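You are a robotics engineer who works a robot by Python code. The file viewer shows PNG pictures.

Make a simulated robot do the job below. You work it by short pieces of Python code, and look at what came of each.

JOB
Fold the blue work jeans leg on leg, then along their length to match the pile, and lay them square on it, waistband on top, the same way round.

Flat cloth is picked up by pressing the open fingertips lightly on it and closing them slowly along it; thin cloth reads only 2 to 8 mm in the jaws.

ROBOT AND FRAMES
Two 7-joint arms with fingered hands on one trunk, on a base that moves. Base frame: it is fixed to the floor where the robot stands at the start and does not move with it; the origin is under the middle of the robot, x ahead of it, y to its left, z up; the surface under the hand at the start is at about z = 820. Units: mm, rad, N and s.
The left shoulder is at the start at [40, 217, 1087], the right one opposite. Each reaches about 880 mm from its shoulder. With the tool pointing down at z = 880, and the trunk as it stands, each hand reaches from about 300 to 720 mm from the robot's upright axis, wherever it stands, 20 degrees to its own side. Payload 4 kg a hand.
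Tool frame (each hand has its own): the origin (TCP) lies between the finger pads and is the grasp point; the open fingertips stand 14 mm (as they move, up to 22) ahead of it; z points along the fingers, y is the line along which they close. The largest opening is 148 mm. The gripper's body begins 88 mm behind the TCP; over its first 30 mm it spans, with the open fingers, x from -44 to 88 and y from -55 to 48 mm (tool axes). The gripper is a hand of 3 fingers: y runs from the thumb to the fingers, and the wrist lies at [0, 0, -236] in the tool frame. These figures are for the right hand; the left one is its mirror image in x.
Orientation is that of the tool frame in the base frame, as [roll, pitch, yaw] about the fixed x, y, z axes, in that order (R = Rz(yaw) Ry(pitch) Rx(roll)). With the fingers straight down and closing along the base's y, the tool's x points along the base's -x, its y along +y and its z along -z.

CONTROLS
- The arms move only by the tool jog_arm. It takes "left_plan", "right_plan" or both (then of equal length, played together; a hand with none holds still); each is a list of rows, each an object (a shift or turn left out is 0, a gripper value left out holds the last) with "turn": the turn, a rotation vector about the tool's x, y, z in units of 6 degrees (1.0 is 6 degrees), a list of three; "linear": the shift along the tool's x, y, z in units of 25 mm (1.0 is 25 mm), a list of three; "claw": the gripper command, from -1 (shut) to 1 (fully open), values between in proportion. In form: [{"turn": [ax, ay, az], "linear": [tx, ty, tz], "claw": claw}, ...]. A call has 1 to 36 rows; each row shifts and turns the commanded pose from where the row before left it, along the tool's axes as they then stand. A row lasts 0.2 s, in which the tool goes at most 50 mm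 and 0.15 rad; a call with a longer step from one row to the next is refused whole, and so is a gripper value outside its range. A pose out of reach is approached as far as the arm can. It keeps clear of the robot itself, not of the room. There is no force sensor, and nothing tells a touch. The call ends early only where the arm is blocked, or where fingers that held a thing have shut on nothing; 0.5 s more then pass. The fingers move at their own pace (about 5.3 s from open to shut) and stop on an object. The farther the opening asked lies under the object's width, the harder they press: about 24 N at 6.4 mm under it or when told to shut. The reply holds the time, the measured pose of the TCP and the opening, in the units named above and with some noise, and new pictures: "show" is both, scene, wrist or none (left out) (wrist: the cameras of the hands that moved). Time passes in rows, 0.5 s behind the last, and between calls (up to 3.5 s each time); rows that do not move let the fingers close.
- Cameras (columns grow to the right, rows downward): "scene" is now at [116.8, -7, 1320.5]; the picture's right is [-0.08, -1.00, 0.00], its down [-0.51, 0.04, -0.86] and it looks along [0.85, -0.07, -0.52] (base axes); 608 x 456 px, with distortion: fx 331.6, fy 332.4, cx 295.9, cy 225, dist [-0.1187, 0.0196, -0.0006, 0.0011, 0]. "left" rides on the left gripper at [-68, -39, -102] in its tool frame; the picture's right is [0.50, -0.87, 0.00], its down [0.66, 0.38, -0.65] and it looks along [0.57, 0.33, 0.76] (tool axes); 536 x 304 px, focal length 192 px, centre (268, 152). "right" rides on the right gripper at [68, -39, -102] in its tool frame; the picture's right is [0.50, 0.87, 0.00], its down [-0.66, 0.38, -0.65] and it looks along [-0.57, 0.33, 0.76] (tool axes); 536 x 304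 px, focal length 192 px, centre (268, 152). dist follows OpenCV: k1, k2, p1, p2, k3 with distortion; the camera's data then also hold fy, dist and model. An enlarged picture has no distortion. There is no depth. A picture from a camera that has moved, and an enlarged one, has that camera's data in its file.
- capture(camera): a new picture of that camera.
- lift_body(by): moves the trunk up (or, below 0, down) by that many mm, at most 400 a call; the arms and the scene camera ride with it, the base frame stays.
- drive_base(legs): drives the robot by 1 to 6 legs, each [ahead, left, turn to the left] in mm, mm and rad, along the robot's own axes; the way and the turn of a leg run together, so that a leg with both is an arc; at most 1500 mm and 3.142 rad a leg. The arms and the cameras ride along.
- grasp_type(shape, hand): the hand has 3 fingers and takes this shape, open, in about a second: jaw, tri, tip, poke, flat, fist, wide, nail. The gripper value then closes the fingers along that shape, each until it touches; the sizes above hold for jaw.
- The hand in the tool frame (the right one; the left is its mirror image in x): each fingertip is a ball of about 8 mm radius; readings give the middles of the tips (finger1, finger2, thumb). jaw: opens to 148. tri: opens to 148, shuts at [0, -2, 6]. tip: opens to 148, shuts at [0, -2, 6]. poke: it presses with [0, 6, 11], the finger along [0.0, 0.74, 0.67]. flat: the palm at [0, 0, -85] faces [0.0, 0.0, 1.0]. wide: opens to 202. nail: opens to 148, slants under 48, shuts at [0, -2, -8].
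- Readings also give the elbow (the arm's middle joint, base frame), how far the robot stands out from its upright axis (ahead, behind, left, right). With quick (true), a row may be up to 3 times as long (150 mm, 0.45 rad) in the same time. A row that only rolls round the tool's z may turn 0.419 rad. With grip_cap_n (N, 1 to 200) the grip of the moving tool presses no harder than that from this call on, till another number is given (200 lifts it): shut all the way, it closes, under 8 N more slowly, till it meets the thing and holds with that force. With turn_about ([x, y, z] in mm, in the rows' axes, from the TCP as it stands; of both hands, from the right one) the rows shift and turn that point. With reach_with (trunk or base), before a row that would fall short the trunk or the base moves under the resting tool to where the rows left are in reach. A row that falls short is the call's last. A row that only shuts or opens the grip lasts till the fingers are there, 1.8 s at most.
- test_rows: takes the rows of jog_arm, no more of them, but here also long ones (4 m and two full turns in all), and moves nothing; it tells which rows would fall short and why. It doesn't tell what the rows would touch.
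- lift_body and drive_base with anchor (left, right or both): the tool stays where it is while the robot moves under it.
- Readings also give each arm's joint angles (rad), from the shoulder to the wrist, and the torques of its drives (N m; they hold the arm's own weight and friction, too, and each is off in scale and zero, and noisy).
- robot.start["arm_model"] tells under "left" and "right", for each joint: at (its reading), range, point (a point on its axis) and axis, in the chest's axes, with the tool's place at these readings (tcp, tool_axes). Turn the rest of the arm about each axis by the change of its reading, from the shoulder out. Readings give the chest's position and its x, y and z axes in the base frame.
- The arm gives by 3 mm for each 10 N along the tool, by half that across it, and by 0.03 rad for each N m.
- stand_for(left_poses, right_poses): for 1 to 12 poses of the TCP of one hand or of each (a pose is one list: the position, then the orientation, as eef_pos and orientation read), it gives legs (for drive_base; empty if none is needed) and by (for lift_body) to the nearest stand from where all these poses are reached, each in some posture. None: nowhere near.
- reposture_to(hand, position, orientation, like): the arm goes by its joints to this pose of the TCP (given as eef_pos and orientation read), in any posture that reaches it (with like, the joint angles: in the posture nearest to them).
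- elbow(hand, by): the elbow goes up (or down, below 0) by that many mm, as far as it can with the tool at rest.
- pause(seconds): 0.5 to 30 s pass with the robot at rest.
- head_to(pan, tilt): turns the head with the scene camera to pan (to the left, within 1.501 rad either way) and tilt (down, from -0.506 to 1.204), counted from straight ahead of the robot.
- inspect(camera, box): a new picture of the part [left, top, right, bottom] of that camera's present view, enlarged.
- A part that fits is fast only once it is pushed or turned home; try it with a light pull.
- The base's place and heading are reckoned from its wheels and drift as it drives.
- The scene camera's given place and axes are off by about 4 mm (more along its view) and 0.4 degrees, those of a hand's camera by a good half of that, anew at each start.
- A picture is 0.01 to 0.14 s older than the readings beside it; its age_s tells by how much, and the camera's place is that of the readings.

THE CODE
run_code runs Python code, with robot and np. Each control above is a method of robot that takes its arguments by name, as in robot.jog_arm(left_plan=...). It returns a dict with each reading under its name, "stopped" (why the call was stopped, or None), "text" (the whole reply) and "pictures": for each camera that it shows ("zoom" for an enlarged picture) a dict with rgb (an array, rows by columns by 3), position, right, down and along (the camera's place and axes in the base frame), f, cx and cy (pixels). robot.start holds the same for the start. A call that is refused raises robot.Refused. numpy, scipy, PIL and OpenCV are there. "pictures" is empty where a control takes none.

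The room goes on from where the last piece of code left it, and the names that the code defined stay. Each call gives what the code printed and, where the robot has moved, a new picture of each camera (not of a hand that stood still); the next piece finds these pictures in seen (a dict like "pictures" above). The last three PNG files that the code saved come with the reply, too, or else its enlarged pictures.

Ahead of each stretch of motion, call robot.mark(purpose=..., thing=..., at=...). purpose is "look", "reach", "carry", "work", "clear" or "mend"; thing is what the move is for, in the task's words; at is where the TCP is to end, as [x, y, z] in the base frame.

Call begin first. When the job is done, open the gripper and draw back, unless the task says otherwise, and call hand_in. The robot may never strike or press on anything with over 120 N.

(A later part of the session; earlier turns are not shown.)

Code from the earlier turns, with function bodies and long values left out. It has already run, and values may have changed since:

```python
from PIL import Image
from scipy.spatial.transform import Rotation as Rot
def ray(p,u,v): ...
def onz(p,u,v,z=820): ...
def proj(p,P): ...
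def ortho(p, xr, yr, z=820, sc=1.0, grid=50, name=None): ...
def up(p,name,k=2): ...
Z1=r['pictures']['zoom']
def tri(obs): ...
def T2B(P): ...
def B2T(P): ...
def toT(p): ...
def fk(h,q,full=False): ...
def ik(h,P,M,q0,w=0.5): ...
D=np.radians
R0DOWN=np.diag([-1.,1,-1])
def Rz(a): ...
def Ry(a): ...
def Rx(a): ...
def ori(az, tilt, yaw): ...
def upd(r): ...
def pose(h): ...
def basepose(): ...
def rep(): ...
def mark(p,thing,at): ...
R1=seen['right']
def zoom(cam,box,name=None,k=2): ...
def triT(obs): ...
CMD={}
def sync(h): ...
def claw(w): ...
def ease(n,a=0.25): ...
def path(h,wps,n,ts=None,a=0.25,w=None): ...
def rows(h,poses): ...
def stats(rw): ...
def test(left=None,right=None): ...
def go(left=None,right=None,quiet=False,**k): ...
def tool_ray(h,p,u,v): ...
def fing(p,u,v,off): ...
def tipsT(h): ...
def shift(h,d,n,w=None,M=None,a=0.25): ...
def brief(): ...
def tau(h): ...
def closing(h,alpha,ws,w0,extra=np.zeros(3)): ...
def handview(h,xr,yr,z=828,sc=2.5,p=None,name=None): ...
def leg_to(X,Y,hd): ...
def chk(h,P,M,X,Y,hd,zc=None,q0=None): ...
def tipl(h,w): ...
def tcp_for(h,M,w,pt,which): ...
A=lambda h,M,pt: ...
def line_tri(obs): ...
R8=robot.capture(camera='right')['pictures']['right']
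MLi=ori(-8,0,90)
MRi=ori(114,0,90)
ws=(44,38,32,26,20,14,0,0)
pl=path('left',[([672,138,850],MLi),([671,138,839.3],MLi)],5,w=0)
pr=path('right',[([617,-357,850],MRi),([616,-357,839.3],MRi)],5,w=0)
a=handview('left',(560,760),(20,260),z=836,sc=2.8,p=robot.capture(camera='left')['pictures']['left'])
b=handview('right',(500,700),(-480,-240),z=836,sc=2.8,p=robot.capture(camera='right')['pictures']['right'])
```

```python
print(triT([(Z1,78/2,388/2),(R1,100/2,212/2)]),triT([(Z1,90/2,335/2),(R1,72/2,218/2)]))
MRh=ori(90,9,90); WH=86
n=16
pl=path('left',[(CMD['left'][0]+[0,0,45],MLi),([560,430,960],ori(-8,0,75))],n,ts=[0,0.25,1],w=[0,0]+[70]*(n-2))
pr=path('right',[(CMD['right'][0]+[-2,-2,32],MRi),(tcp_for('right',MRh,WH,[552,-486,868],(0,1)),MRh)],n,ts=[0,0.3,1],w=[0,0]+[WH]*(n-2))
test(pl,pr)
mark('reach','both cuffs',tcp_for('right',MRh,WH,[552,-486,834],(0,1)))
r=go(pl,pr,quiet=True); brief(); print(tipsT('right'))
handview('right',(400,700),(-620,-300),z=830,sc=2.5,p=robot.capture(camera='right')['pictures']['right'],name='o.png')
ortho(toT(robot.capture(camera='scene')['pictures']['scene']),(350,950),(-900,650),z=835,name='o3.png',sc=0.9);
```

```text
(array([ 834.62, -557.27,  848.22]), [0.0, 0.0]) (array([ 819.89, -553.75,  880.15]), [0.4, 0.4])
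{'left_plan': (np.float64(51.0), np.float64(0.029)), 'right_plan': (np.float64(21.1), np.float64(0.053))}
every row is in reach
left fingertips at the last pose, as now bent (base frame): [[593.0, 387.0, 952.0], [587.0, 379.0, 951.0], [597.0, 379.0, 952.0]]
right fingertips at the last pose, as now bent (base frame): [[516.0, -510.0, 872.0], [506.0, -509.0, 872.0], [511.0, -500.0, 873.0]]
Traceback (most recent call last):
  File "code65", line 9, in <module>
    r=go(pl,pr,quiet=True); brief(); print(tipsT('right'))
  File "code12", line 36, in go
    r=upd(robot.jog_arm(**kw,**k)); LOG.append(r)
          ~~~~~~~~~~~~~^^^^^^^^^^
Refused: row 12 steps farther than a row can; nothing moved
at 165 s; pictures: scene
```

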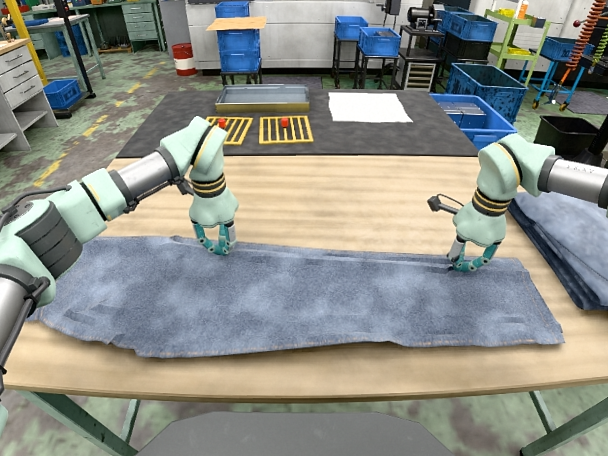

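```python
n=18
pl=path('left',[(CMD['left'][0]+[0,0,45],MLi),([560,430,960],ori(-8,0,75))],n,ts=[0,0.22,1],w=[0,0]+[70]*(n-2))
pr=path('right',[(CMD['right'][0]+[-2,-2,32],MRi),(tcp_for('right',MRh,WH,[552,-486,868],(0,1)),MRh)],n,ts=[0,0.3,1],w=[0,0]+[WH]*(n-2))
r=go(pl,pr,quiet=True); brief(); print(tipsT('right'))
R9=robot.capture(camera='right')['pictures']['right']
handview('right',(400,700),(-620,-300),z=830,sc=2.5,p=R9,name='o.png')
S14=robot.capture(camera='scene')['pictures']['scene']
ortho(toT(S14),(350,950),(-900,650),z=835,name='o3.png',sc=0.9);
```

```text
left err [-0.46  0.45 -0.5 ] rot [-0.24 -0.12 -0.05] w 69.7
right err [0.3  1.29 0.18] rot [-0.03 -0.11  0.16] w 85.6
["left joints allow a turn about the tool's z of: [2.443, -4.014]", "right joints allow a turn about the tool's z of: [4.712, -1.222]"]
   left tips z [952.91 953.24 953.46] tau [13.53  0.02  6.79  0.52 -0.01  0.05 -0.31] tips [-36.9  21.3   6.4  36.8  19.8   6.3   0.  -43.3   6.2] chest 1119.5
   right tips z [868.67 868.83 879.95] tau [11.98 -3.22  6.41  0.09  0.01  0.13 -0.09] tips [ 43.9  24.3   5.8 -43.4  24.7   5.4   0.5 -51.1   6.2] chest 1119.5
[[ 596.28 -483.44  868.67]
 [ 508.98 -484.14  868.83]
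 [ 552.65 -409.02  879.95]]
at 171 s; pictures: scene, right, left, o.png, o3.png
```

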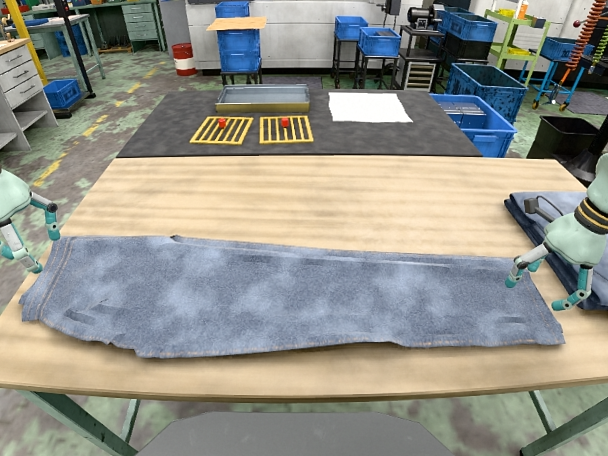

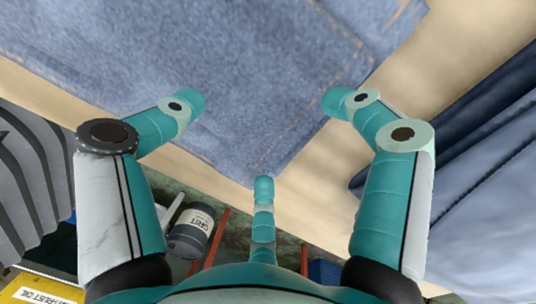

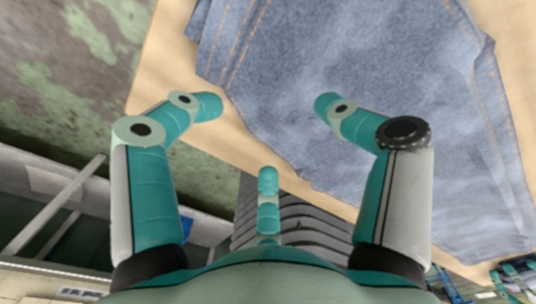

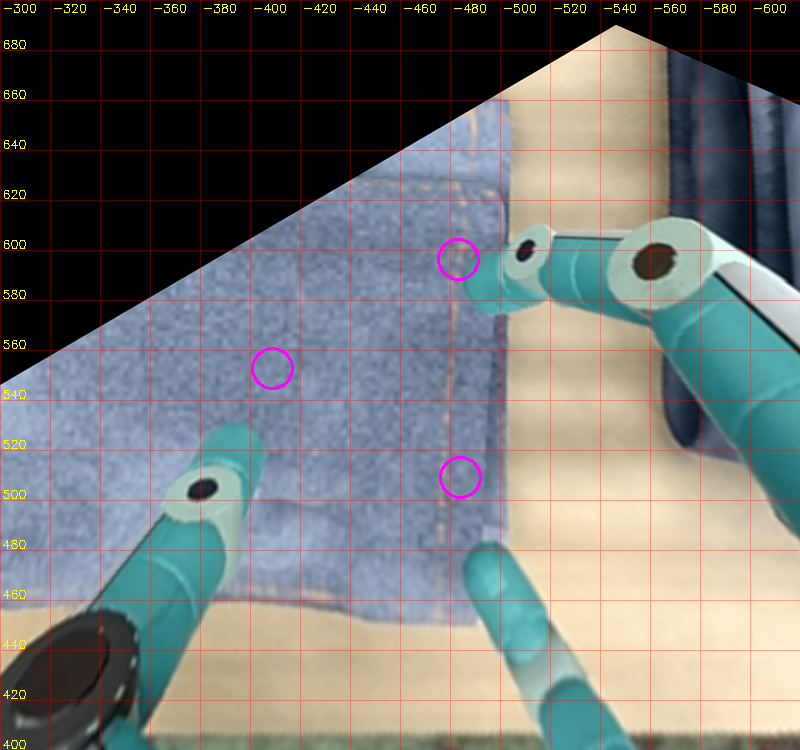

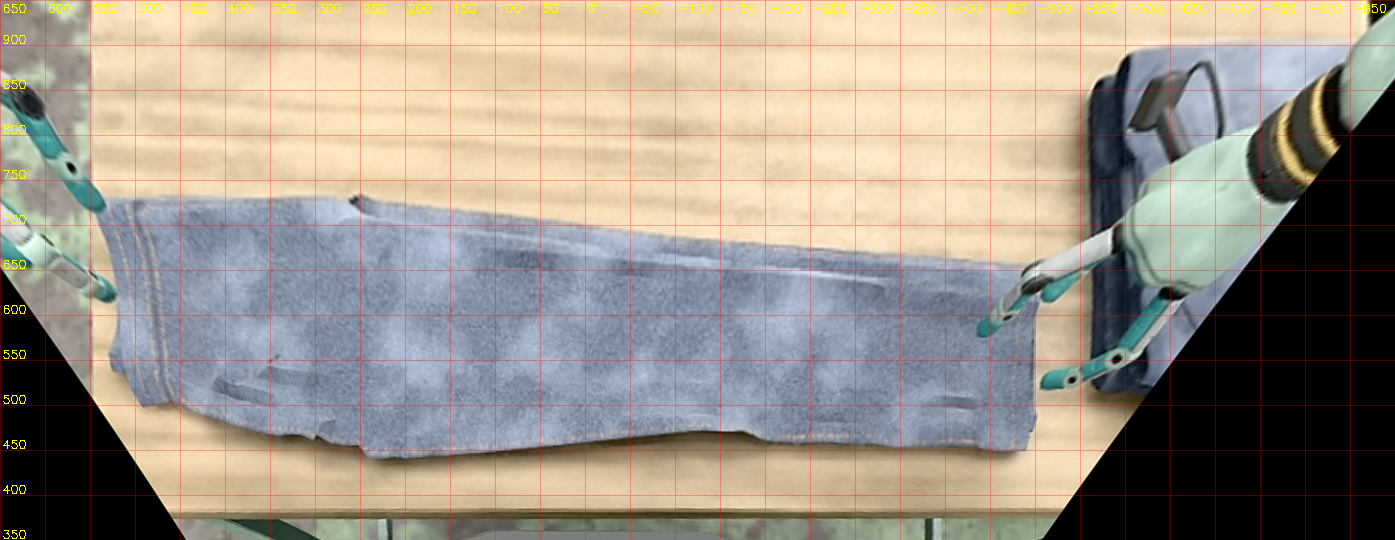

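```python
G=tcp_for('right',MRh,WH,[553,-477,830],(0,1))
r=go(None,path('right',[(G,MRh)],5,w=WH),quiet=True); brief()
ws=list(np.linspace(86,44,11)[1:])
pr=[(G+[0,-(86-w)/4,-(86-w)/4*0.156-1.0*min(1,i/5)],MRh,w) for i,w in enumerate(ws)]
r=go(None,pr,quiet=True); brief()
zoom('right',[140,40,400,220],'zr.png'); zoom('scene',[480,230,608,360],'zs.png');
```

```text
right err [0.4  0.61 3.38] rot [-0.2  -0.4   0.16] w 85.9
["right joints allow a turn about the tool's z of: [4.712, -1.222]"]
   left tips z [953.21 953.54 953.76] tau [13.18 -0.85  7.07 -0.28  0.11 -0.09 -0.35] tips [-36.9  21.3   6.4  36.8  19.8   6.3   0.  -43.3   6.2] chest 1119.6
   right tips z [833.03 833.02 844.99] tau [ 9.56 -3.43  4.96  1.04  0.34 -0.03 -0.04] tips [ 43.7  26.5   6.6 -45.4  25.7   6.1   0.5 -51.1   6.2] chest 1119.6
right err [0.53 1.29 2.92] rot [ 0.03 -0.29  0.16] w 45.9
["right joints allow a turn about the tool's z of: [4.712, -1.222]"]
   left tips z [952.91 953.24 953.46] tau [13.09 -0.58  7.15  0.01  0.1  -0.05 -0.34] tips [-36.9  21.3   6.4  36.8  19.8   6.3   0.  -43.3   6.2] chest 1119.6
   right tips z [832.93 833.5  839.25] tau [10.2  -2.12  4.5  -0.22 -0.44  0.06 -0.07] tips [ 25.6  13.8   5.3 -25.7  14.2   4.4   0.6 -30.4   5.8] chest 1119.6
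at 175 s; pictures: scene, right, zr.png, zs.png
```

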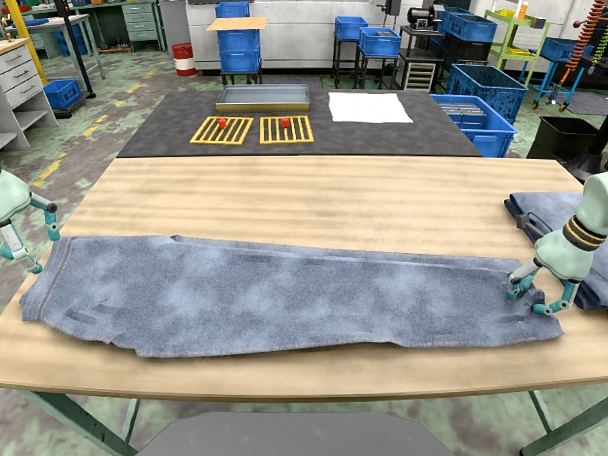

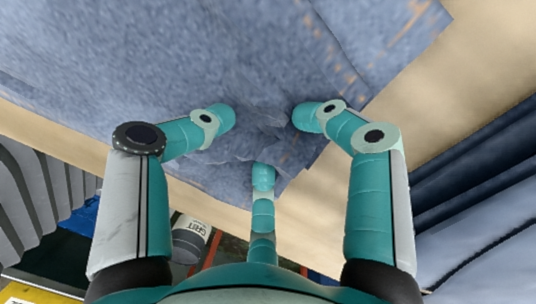

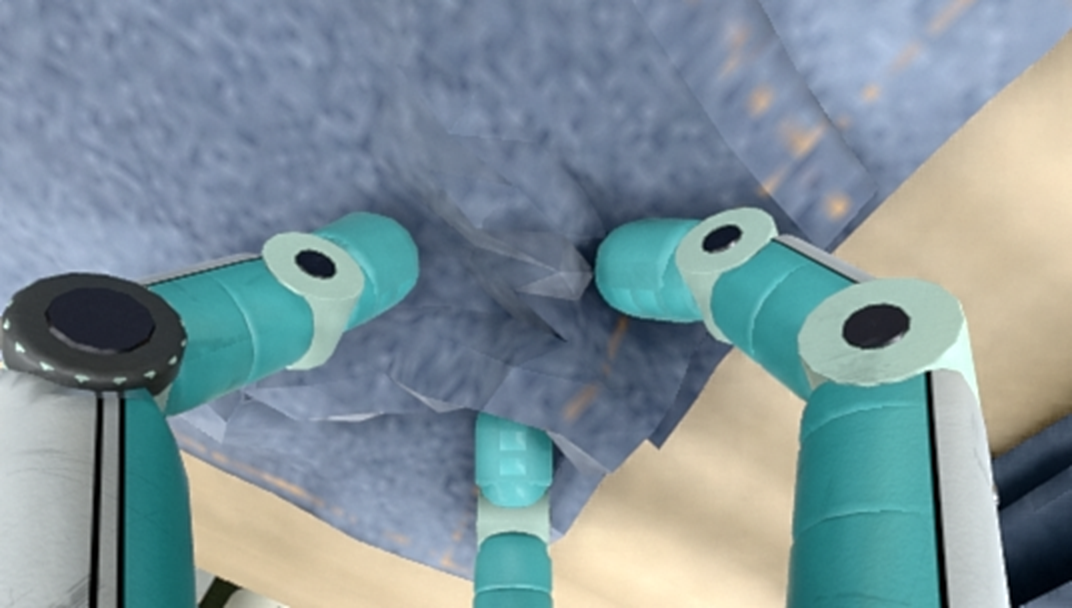

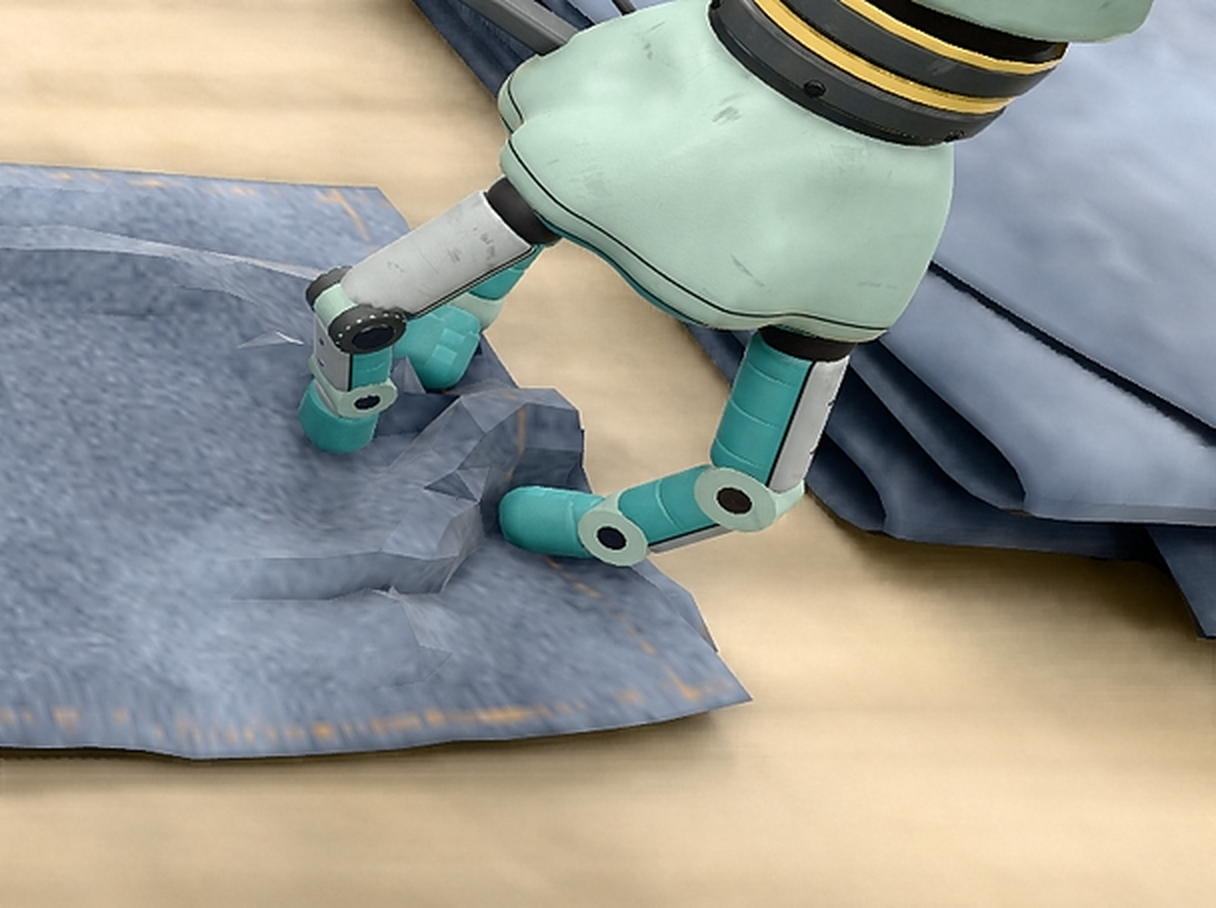

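```python
ws=[40,36,32,28,24,20,16,0,0]
pr=[(G+[0,-(86-max(w,14))/4,-(86-max(w,14))/4*0.156-1.5],MRh,w) for i,w in enumerate(ws)]
r=go(None,pr,quiet=True); brief()
mark('work','cuffs, folded toward the waist',[553,-440,900])
r=go(None,path('right',[([553,-445,895],ori(90,9,90))],6,w=0),quiet=True); brief()
zoom('right',[140,40,400,220],'zr.png'); zoom('scene',[440,200,608,370],'zs.png');
```

```text
right err [0.46 2.46 2.19] rot [ 0.09 -0.17  0.28] w 23.8
["right joints allow a turn about the tool's z of: [4.712, -1.222]"]
   left tips z [952.61 952.94 953.16] tau [13.41 -0.6   7.19  0.13  0.09 -0.03 -0.31] tips [-36.9  21.3   6.4  36.8  19.8   6.3   0.  -43.3   6.2] chest 1119.6
   right tips z [836.7  834.47 837.37] tau [10.79 -0.95  4.68 -0.99 -0.84  0.09 -0.1 ] tips [  9.9   2.8   0.7 -10.8   4.    2.7  -0.4 -14.8   2.8] chest 1119.6
right err [-0.46  0.61 -0.1 ] rot [ 0.03 -0.11  0.16] w 20.5
["right joints allow a turn about the tool's z of: [4.712, -1.222]"]
   left tips z [952.91 953.24 953.46] tau [13.22 -0.26  7.09  0.26  0.13 -0.05 -0.33] tips [-36.9  21.3   6.4  36.8  19.8   6.3   0.  -43.3   6.2] chest 1119.5
   right tips z [893.24 891.95 893.64] tau [12.67 -4.32  6.94  0.13  0.07  0.16 -0.11] tips [ 10.2   3.8   1.1 -10.9   4.8   2.2   0.5 -12.1   3.2] chest 1119.5
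at 179 s; pictures: scene, right, zr.png, zs.png
```

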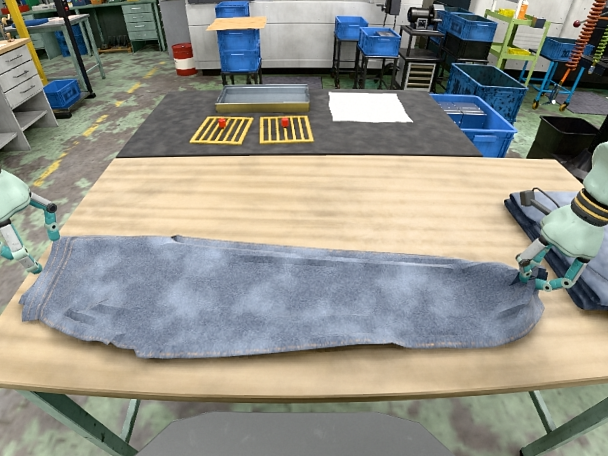

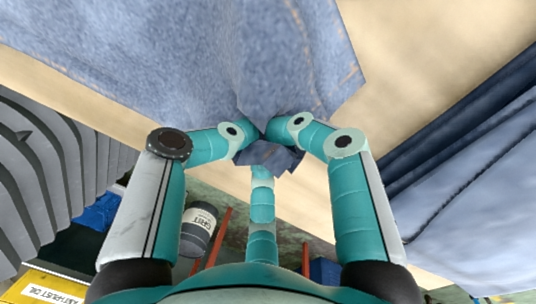

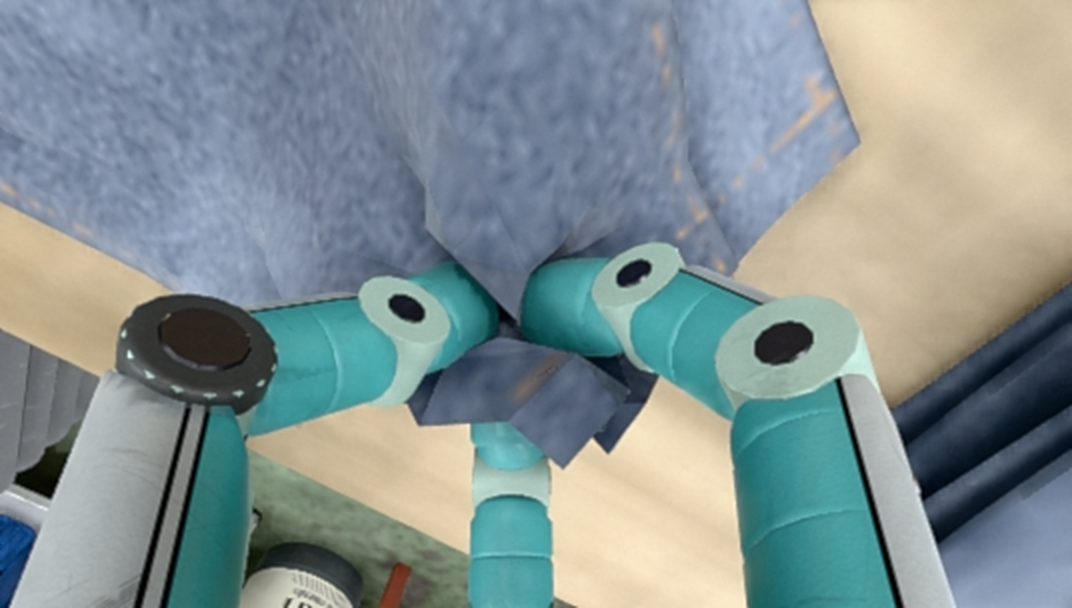

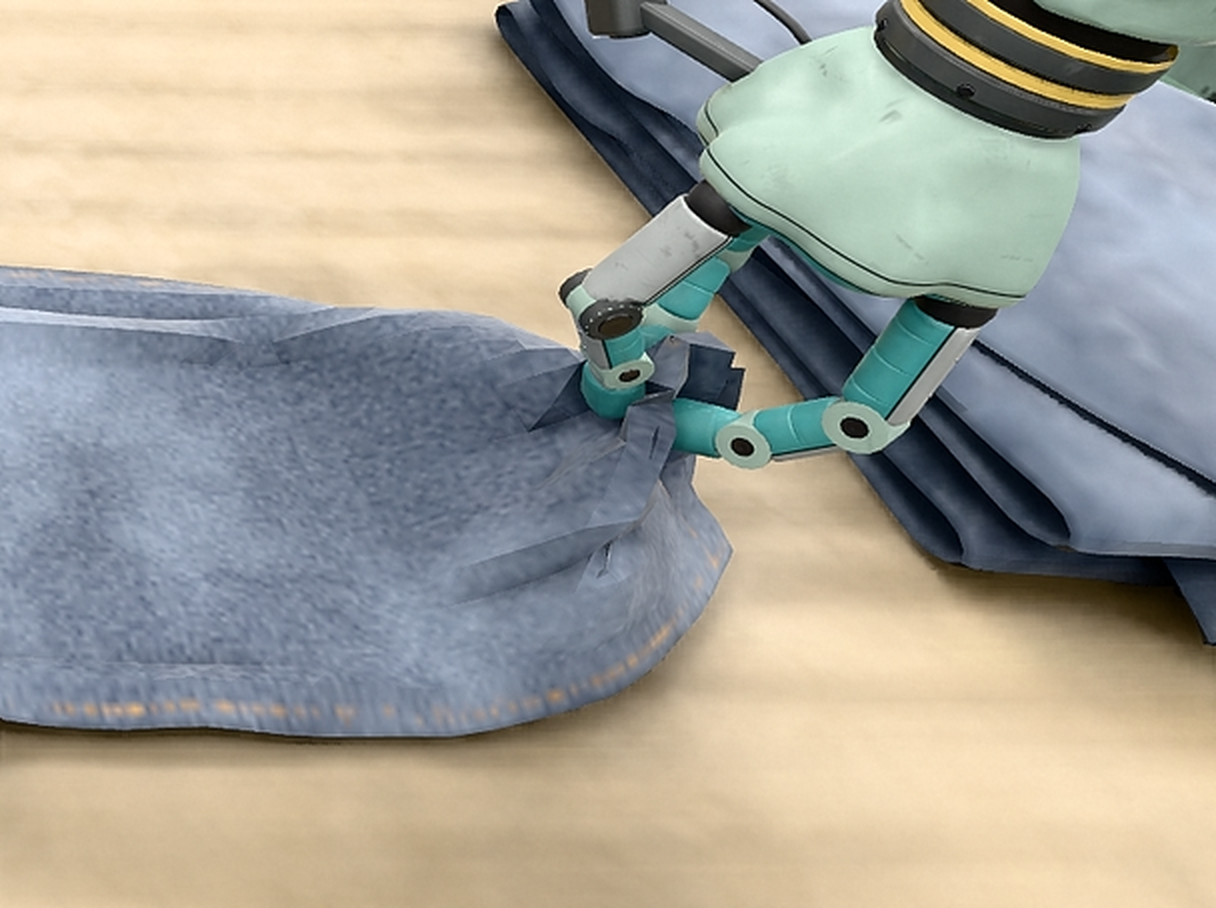

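```python
def lean(tx,ty,yaw):
    # tool leaning so that the fingers point tx deg toward +X and ty deg toward +Y; yaw: azimuth of the thumb when upright
    z=np.array([np.tan(D(tx)),np.tan(D(ty)),-1]); z/=np.linalg.norm(z)
    ax=np.cross([0,0,-1],z); s=np.linalg.norm(ax)
    Rr=np.eye(3) if s<1e-9 else Rot.from_rotvec(ax/s*np.arcsin(s)).as_matrix()
    return Rr@Rz(yaw+90)@R0DOWN
print(np.abs(lean(0,9,90)-ori(90,9,90)).max())
for ty,tx in((-30,5),(-38,10),(-45,15)):
    wp=[([553,-370,980],lean(2,8,90)),([553,-235,1045],lean(tx,-8,90)),([553,-100,985],lean(tx,ty*0.7,90)),([553,-5,875],lean(tx,ty,90))]
    pr=path('right',wp,24,w=0); print(ty,tx); test(None,pr)
```

```text
3.203985358150388e-16
-30 5
{'right_plan': (np.float64(33.0), np.float64(0.058))}
every row is in reach
right fingertips at the last pose, as now bent (base frame): [[560.0, -57.0, 876.0], [539.0, -56.0, 875.0], [552.0, -43.0, 866.0]]
-38 10
{'right_plan': (np.float64(33.0), np.float64(0.067))}
every row is in reach
right fingertips at the last pose, as now bent (base frame): [[560.0, -57.0, 877.0], [539.0, -57.0, 875.0], [552.0, -44.0, 865.0]]
-45 15
{'right_plan': (np.float64(33.0), np.float64(0.084))}
every row is in reach
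right fingertips at the last pose, as now bent (base frame): [[560.0, -56.0, 878.0], [540.0, -57.0, 875.0], [553.0, -45.0, 864.0]]
at 179 s; pictures: scene
```

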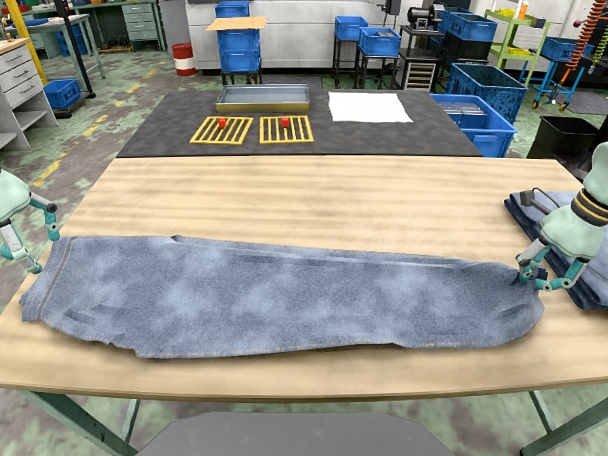

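```python
ME=lean(10,-42,90)
wp=[([553,-370,980],lean(2,8,90)),([553,-235,1045],lean(8,-8,90)),([553,-105,985],lean(10,-30,90)),([553,-20,890],ME)]
mark('work','cuffs, folded toward the waist',[553,-10,875])
r=go(None,path('right',wp,22,w=0),quiet=True); brief()
zoom('scene',[240,220,480,380],'zs.png')
ortho(toT(robot.capture(camera='scene')['pictures']['scene']),(350,950),(-700,650),z=838,name='o3.png');
```

```text
right err [ 0.46  0.32 -0.7 ] rot [ 0.21 -0.2  -0.1 ] w 19.4
["right joints allow a turn about the tool's z of: [4.189, -2.094]"]
   left tips z [952.41 952.74 952.96] tau [13.58 -0.2   7.25  0.35  0.09  0.   -0.36] tips [-36.9  21.3   6.4  36.8  19.8   6.3   0.  -43.3   6.2] chest 1120.2
   right tips z [892.36 889.47 880.53] tau [16.32  2.78  4.43 -1.41 -0.34  0.24  0.  ] tips [ 10.2   3.8   1.1 -11.2   6.1   3.2   0.2 -10.3   2.7] chest 1120.2
at 185 s; pictures: scene, right, zs.png, o3.png
```

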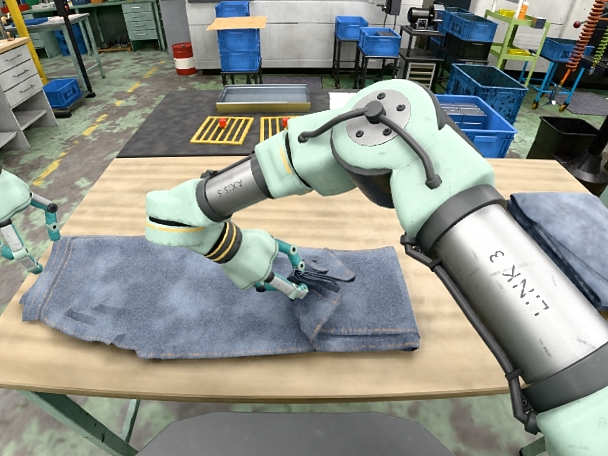

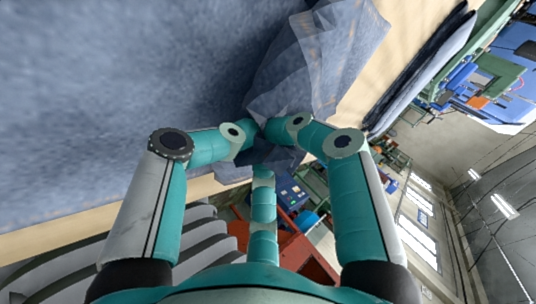

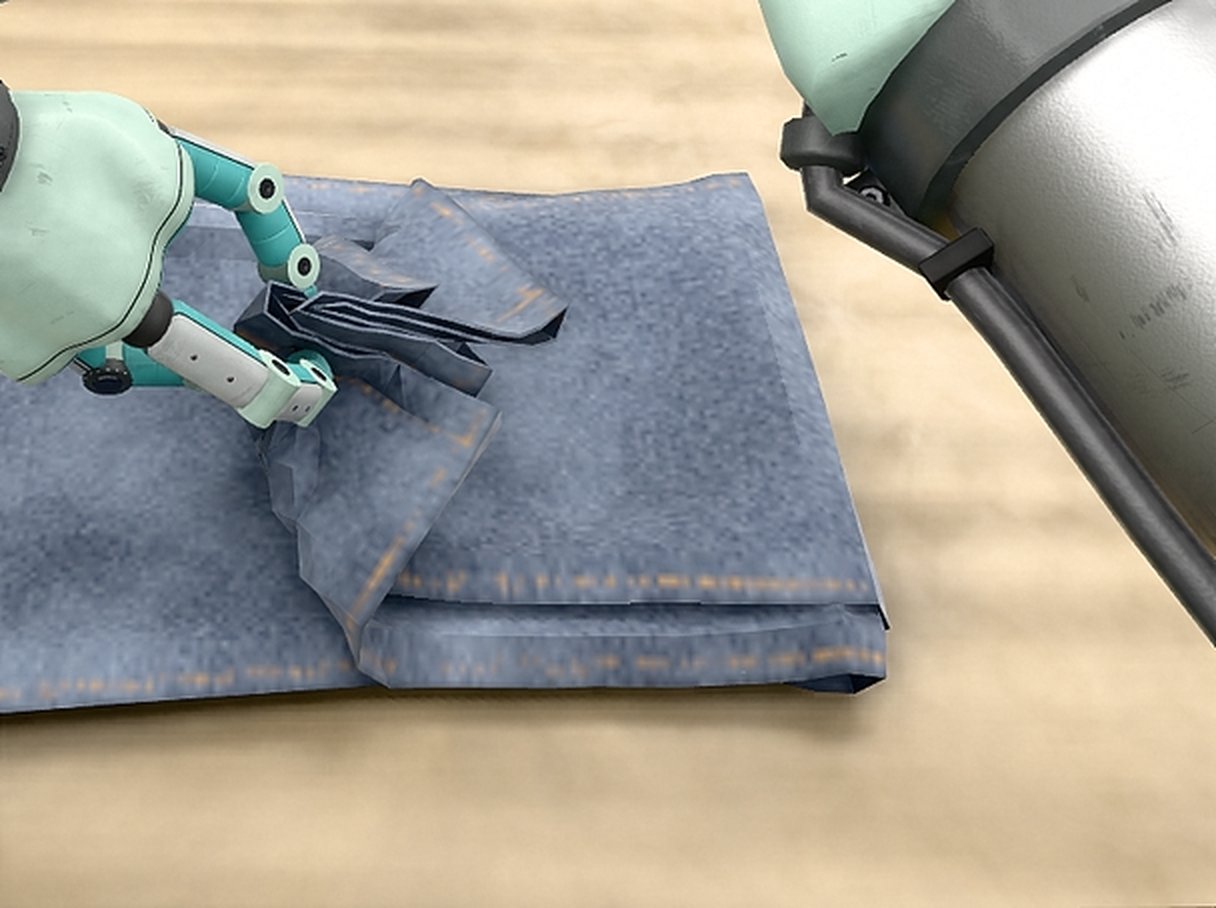

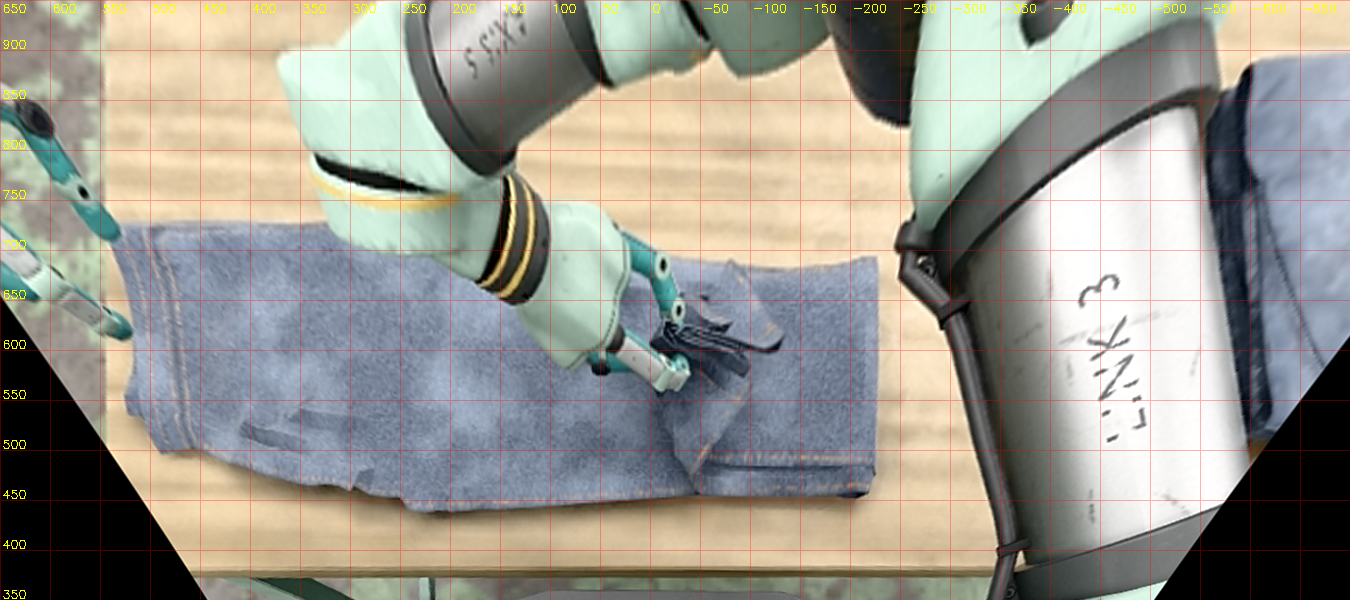

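```python
ME2=lean(10,-48,90)
pr=path('right',[([553,2,868],ME2)],5,w=0)
P=pr[-1][0]
pr+=[(P+[0,2*(i+1),1.6*(i+1)],ME2,70) for i in range(9)]
test(None,pr)
mark('clear','cuffs',[553,20,882])
r=go(None,pr,quiet=True); brief()
zoom('scene',[240,220,440,370],'zs.png');
```

```text
{'right_plan': (np.float64(8.2), np.float64(0.028))}
every row is in reach
right fingertips at the last pose, as now bent (base frame): [[563.0, -31.0, 884.0], [541.0, -33.0, 883.0], [554.0, -22.0, 871.0]]
right err [-0.06 -0.58 -0.8 ] rot [-0.11  0.02  0.07] w 71.0
["right joints allow a turn about the tool's z of: [4.363, -1.571]"]
   left tips z [952.51 952.84 953.06] tau [13.45 -0.64  7.3  -0.01  0.13  0.01 -0.33] tips [-36.9  21.3   6.4  36.8  19.8   6.3   0.  -43.3   6.2] chest 1120.1
   right tips z [898.35 889.17 846.44] tau [16.34 -0.55  4.17 -0.95 -0.28  0.1  -0.08] tips [ 36.9  22.3   6.1 -36.4  21.1   5.7   0.  -42.9   5.2] chest 1120.1
at 189 s; pictures: scene, right, zs.png
```

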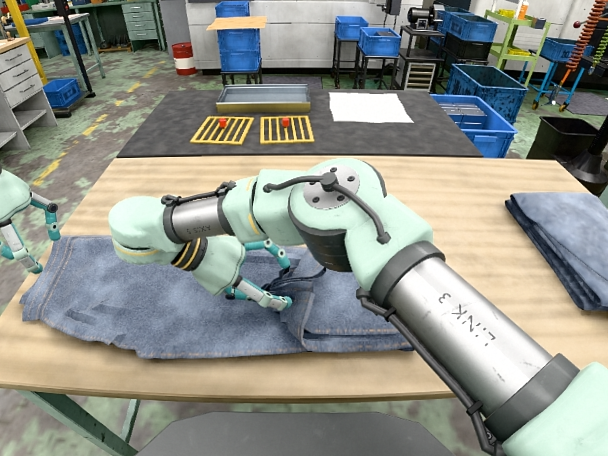

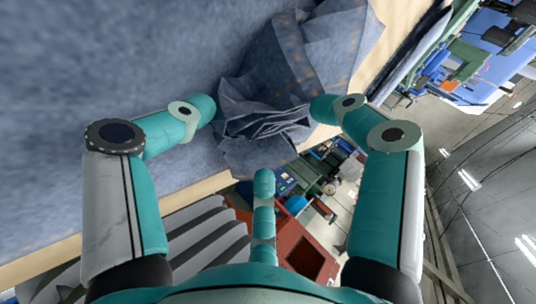

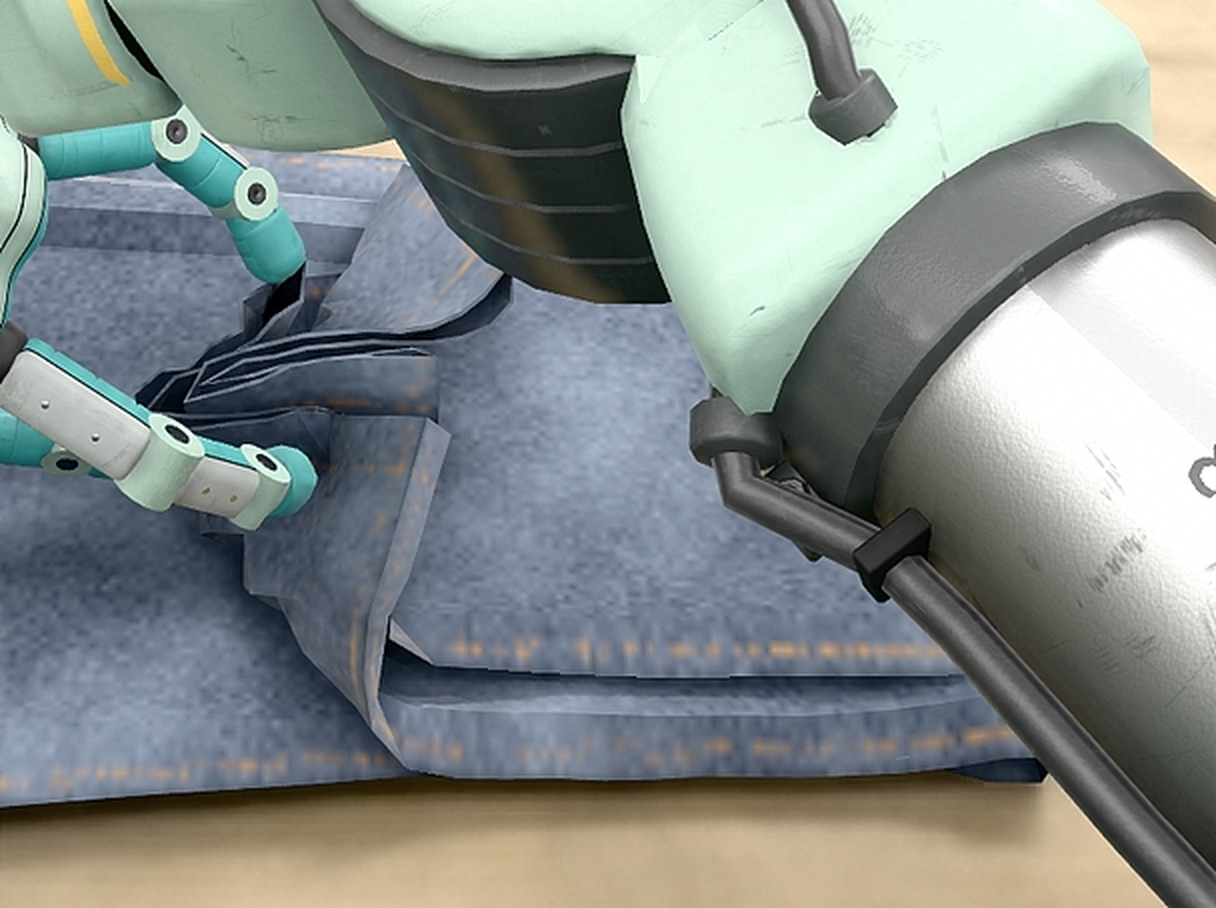

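```python
MS=lean(3,22,90); WS=22
pr=path('right',[([553,45,925],lean(10,-40,90)),([556,-50,965],lean(6,-8,90)),(tcp_for('right',MS,WS,[558,-135,885],(0,1)),MS)],16,ts=[0,0.2,0.6,1],w=[70,70,70]+[WS]*13)
test(None,pr)
mark('mend','curled cuff corners',pr[-1][0])
r=go(None,pr,quiet=True); brief()
zoom('scene',[240,220,440,370],'zs.png')
S15=robot.capture(camera='scene')['pictures']['scene']
ortho(toT(S15),(400,750),(-300,200),z=845,name='o3.png',sc=2,grid=20);
```

```text
{'right_plan': (np.float64(27.3), np.float64(0.116))}
every row is in reach
right fingertips at the last pose, as now bent (base frame): [[581.0, -197.0, 881.0], [507.0, -189.0, 878.0], [548.0, -132.0, 904.0]]
right err [-0.26  0.3  -0.61] rot [-0.08  0.09 -0.1 ] w 22.1
["right joints allow a turn about the tool's z of: [4.363, -2.094]"]
   left tips z [952.41 952.74 952.96] tau [13.71 -0.32  7.19  0.22  0.1   0.02 -0.32] tips [-36.9  21.3   6.4  36.8  19.8   6.3   0.  -43.3   6.2] chest 1119.8
   right tips z [885.25 883.45 895.62] tau [14.76  2.    6.54  1.73  0.1  -0.23 -0.12] tips [ 15.8  10.2   5.6 -17.7   9.3   6.2   0.5 -19.3   5.5] chest 1119.8
at 194 s; pictures: scene, right, zs.png, o3.png
```

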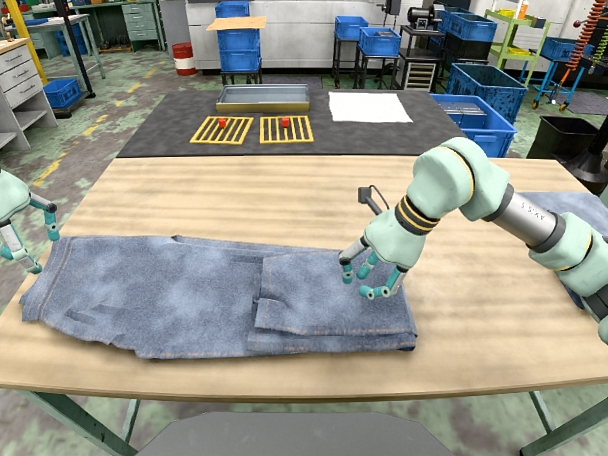

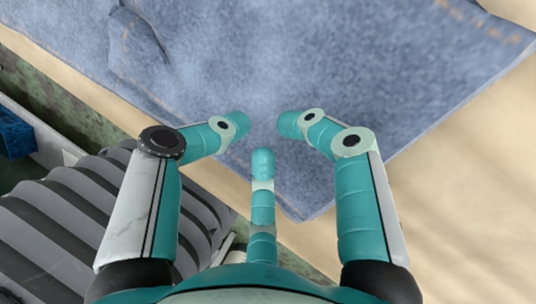

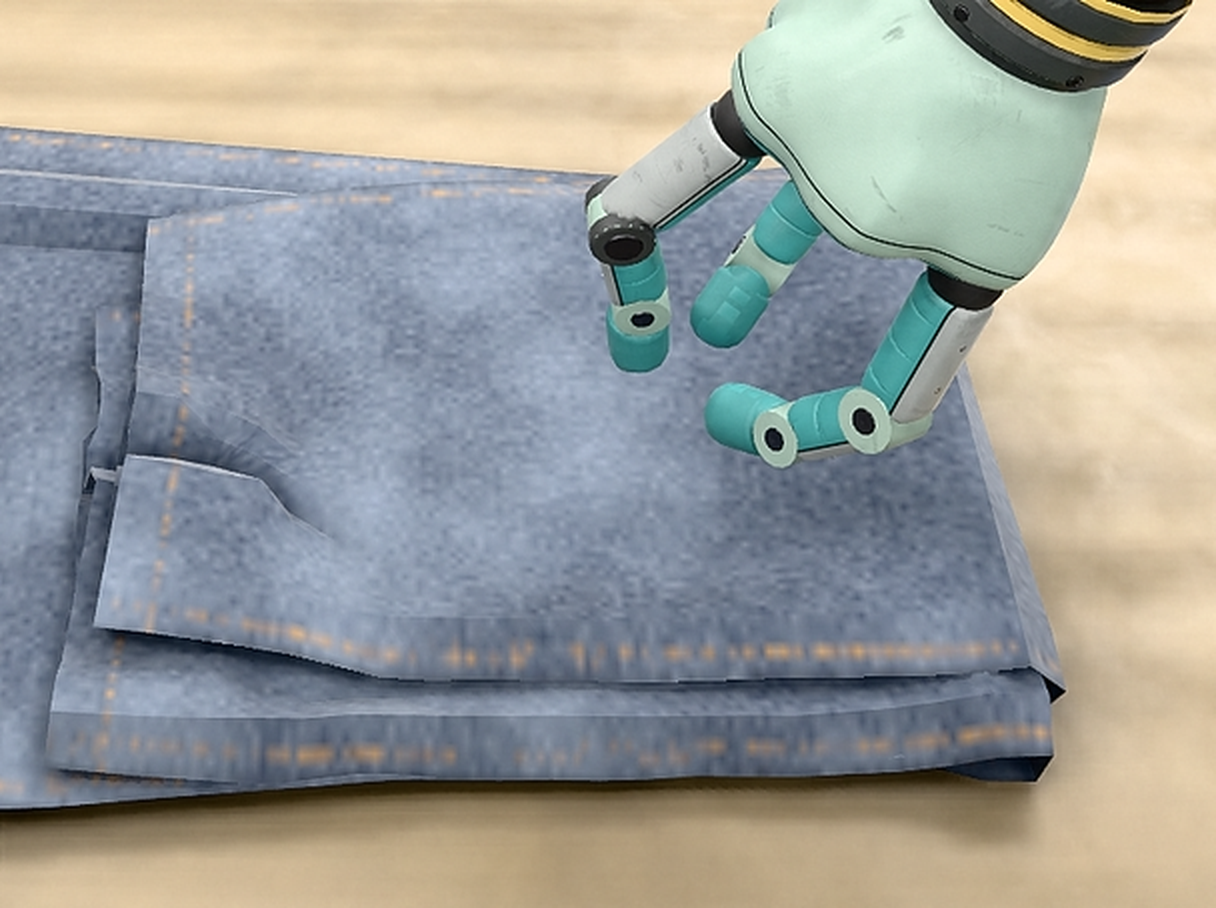

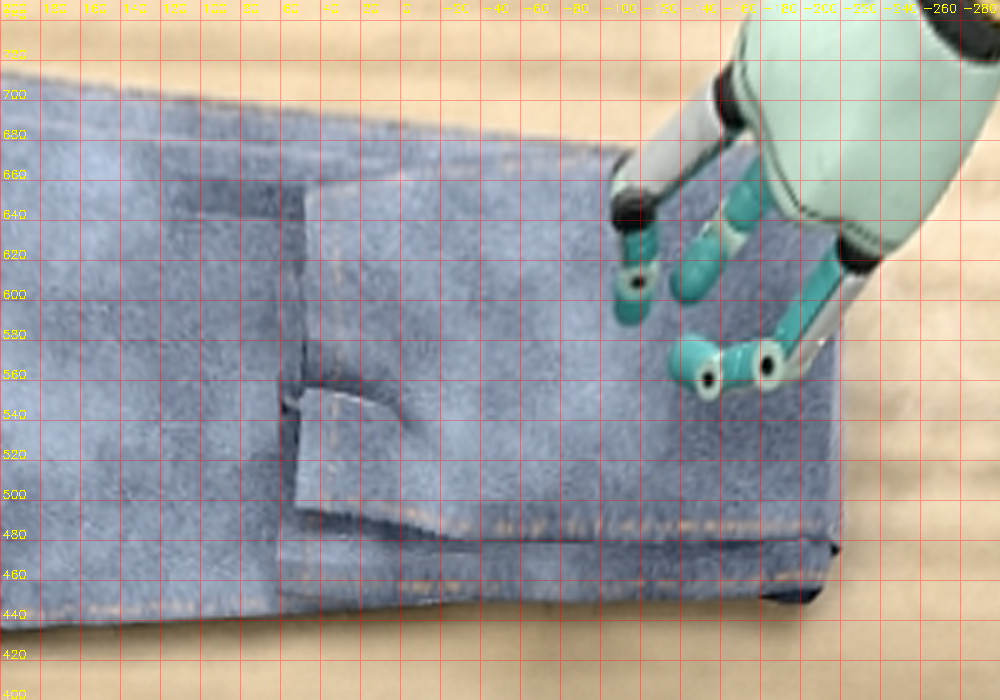

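```python
MW=lean(0,-9,-90)
print(MW[:,1])
q=None
for P_,M_ in(([605,478,836],MW),([605,330,1040],lean(4,-5,-90)),([605,135,1170],lean(12,0,-90)),([605,-50,1060],lean(12,25,-90)),([605,-215,885],lean(12,42,-90))):
    for X,Y in((140,-130),):
        o=chk('left',P_,M_,X,Y,0,q0=q); q=o[0]; print(P_,o)
```

```text
[ 0.    0.99 -0.16]
[605, 478, 836] (array([ 1.43,  1.18, -1.53,  0.92, -1.99,  1.83, -2.43]), np.float64(0.0), np.float64(0.0), array([ 346.05,  413.46, 1095.3 ]))
[605, 330, 1040] (array([ 1.91,  1.19, -1.53,  1.52, -2.25,  2.32, -2.05]), np.float64(0.0), np.float64(0.0), array([ 336.32,  414.05, 1172.5 ]))
[605, 135, 1170] (array([ 2.1 ,  0.81, -1.39,  1.71, -2.29,  2.53, -1.6 ]), np.float64(0.0), np.float64(0.0), array([ 415.05,  330.43, 1259.08]))
[605, -50, 1060] (array([ 1.96,  0.2 , -1.59,  1.71, -2.51,  2.64, -1.21]), np.float64(0.0), np.float64(0.0), array([ 517.58,  128.03, 1256.87]))
[605, -215, 885] (array([ 1.6 , -0.4 , -1.82,  1.09, -2.86,  2.74, -1.32]), np.float64(13.8), np.float64(0.035), array([ 506.57,  -82.95, 1118.68]))
at 194 s; pictures: none, as the robot has not moved
```

```python
for X,Y,hd in((140,-165,0),(130,-110,-12),(125,-60,-22),(110,-90,-12),(125,-20,-30)):
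  for tx,ty in((15,38),(20,42)):
    q=None; out=[]
    for P_,M_ in(([605,478,836],MW),([605,330,1040],lean(4,-5,-90)),([605,135,1170],lean(12,0,-90)),([605,-50,1060],lean(tx,25,-90)),([605,-222,885],lean(tx,ty,-90))):
        o=chk('left',P_,M_,X,Y,hd,q0=q); q=o[0]; out.append(o)
    print(X,Y,hd,tx,ty,[float(o[1]) for o in out],out[0][0],out[-1][0])
```

```text
140 -165 0 15 38 [0.0, 0.0, 0.0, 0.0, 0.0] [ 1.43  1.11 -1.52  0.65 -2.02  1.89 -2.64] [ 1.61 -0.33 -1.81  1.23 -2.8   2.65 -1.16]
140 -165 0 20 42 [0.0, 0.0, 0.0, 0.0, 0.0] [ 1.43  1.11 -1.52  0.65 -2.02  1.89 -2.64] [ 1.62 -0.37 -1.87  1.23 -2.83  2.68 -1.16]
130 -110 -12 15 38 [0.0, 0.0, 0.0, 0.0, 0.0] [ 1.47  1.52 -1.64  1.14 -1.88  1.74 -2.3 ] [ 1.59 -0.24 -1.8   1.16 -2.85  2.74 -1.19]
130 -110 -12 20 42 [0.0, 0.0, 0.0, 0.0, 0.0] [ 1.47  1.52 -1.64  1.14 -1.88  1.74 -2.3 ] [ 1.61 -0.28 -1.87  1.15 -2.86  2.75 -1.18]
125 -60 -22 15 38 [0.0, 0.0, 0.0, 0.0, 0.0] [ 1.64  1.8  -1.78  1.4  -1.94  1.73 -2.14] [ 1.6  -0.17 -1.83  1.1  -2.76  2.71 -1.13]
125 -60 -22 20 42 [0.0, 0.0, 0.0, 0.0, 0.0] [ 1.64  1.8  -1.78  1.4  -1.94  1.73 -2.14] [ 1.62 -0.21 -1.91  1.07 -2.79  2.74 -1.14]
110 -90 -12 15 38 [0.0, 0.0, 0.0, 0.0, 0.0] [ 1.45  1.47 -1.61  1.14 -1.9   1.74 -2.25] [ 1.6  -0.32 -1.84  0.96 -2.77  2.63 -1.23]
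110 -90 -12 20 42 [0.0, 0.0, 0.0, 0.0, 0.0] [ 1.45  1.47 -1.61  1.14 -1.9   1.74 -2.25] [ 1.6  -0.36 -1.91  0.94 -2.8   2.65 -1.24]
125 -20 -30 15 38 [0.0, 0.0, 0.0, 0.0, 0.0] [ 1.68  2.02 -1.76  1.57 -2.01  1.77 -2.05] [ 1.61 -0.1  -1.86  1.05 -2.7   2.69 -1.08]
125 -20 -30 20 42 [0.0, 0.0, 0.0, 0.0, 0.0] [ 1.68  2.02 -1.76  1.57 -2.01  1.77 -2.05] [ 1.62 -0.15 -1.94  1.02 -2.72  2.72 -1.11]
at 194 s; pictures: none, as the robot has not moved
```

```python
mark('reach','waistband',[605,478,836])
r=upd(robot.drive_base(legs=[leg_to(122,-92,-14)],anchor='left')); rep(); sync('left'); sync('right')
WH=86
n=14
pl=path('left',[(tcp_for('left',MW,WH,[607,497,880],(0,1)),MW)],n,w=WH)
pr=path('right',[(CMD['right'][0]+[-10,-40,60],None),([500,-600,1020],lean(10,0,90))],n,ts=[0,0.22,1],w=120)
test(pl,pr)
```

```text
t 196.2 stopped None base (array([127.07, -92.27]), np.float64(-13.933015680291003)) chest z 1119.8
left [559.78 432.38 959.  ] z [ 0.   -0.01 -1.  ] y [-0.92  0.39 -0.01] w 69.7 
   q [ 1.72  1.69 -1.45  1.7  -2.41  2.33 -1.  ] tau [ 5.22 -1.93  6.94  0.71  0.    0.08 -0.29] elb [ 288.29  469.11 1122.  ] 
   tips [-36.9  21.3   6.4  36.8  19.8   6.3   0.  -43.3   6.2]
right [ 558.09 -307.92  893.7 ] z [ 0.13  0.35 -0.93] y [-0.21 -0.9  -0.37] w 22.1 
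   q [ 1.2   0.68 -1.06  1.94 -2.24  1.87 -1.  ] tau [15.11  1.73  6.21  1.67  0.06 -0.2  -0.11] elb [ 338.56 -582.41 1025.  ] 
   tips [ 15.8  10.2   5.6 -17.7   9.3   6.2   0.5 -19.3   5.5]
{'left_plan': (np.float64(8.8), np.float64(0.112)), 'right_plan': (np.float64(37.1), np.float64(0.054))}
every row is in reach
left fingertips at the last pose, as now bent (base frame): [[683.0, 434.0, 882.0], [609.0, 441.0, 882.0], [641.0, 374.0, 891.0]]
right fingertips at the last pose, as now bent (base frame): [[463.0, -652.0, 1016.0], [431.0, -648.0, 1010.0], [450.0, -622.0, 1013.0]]
at 196 s; pictures: scene, right
```

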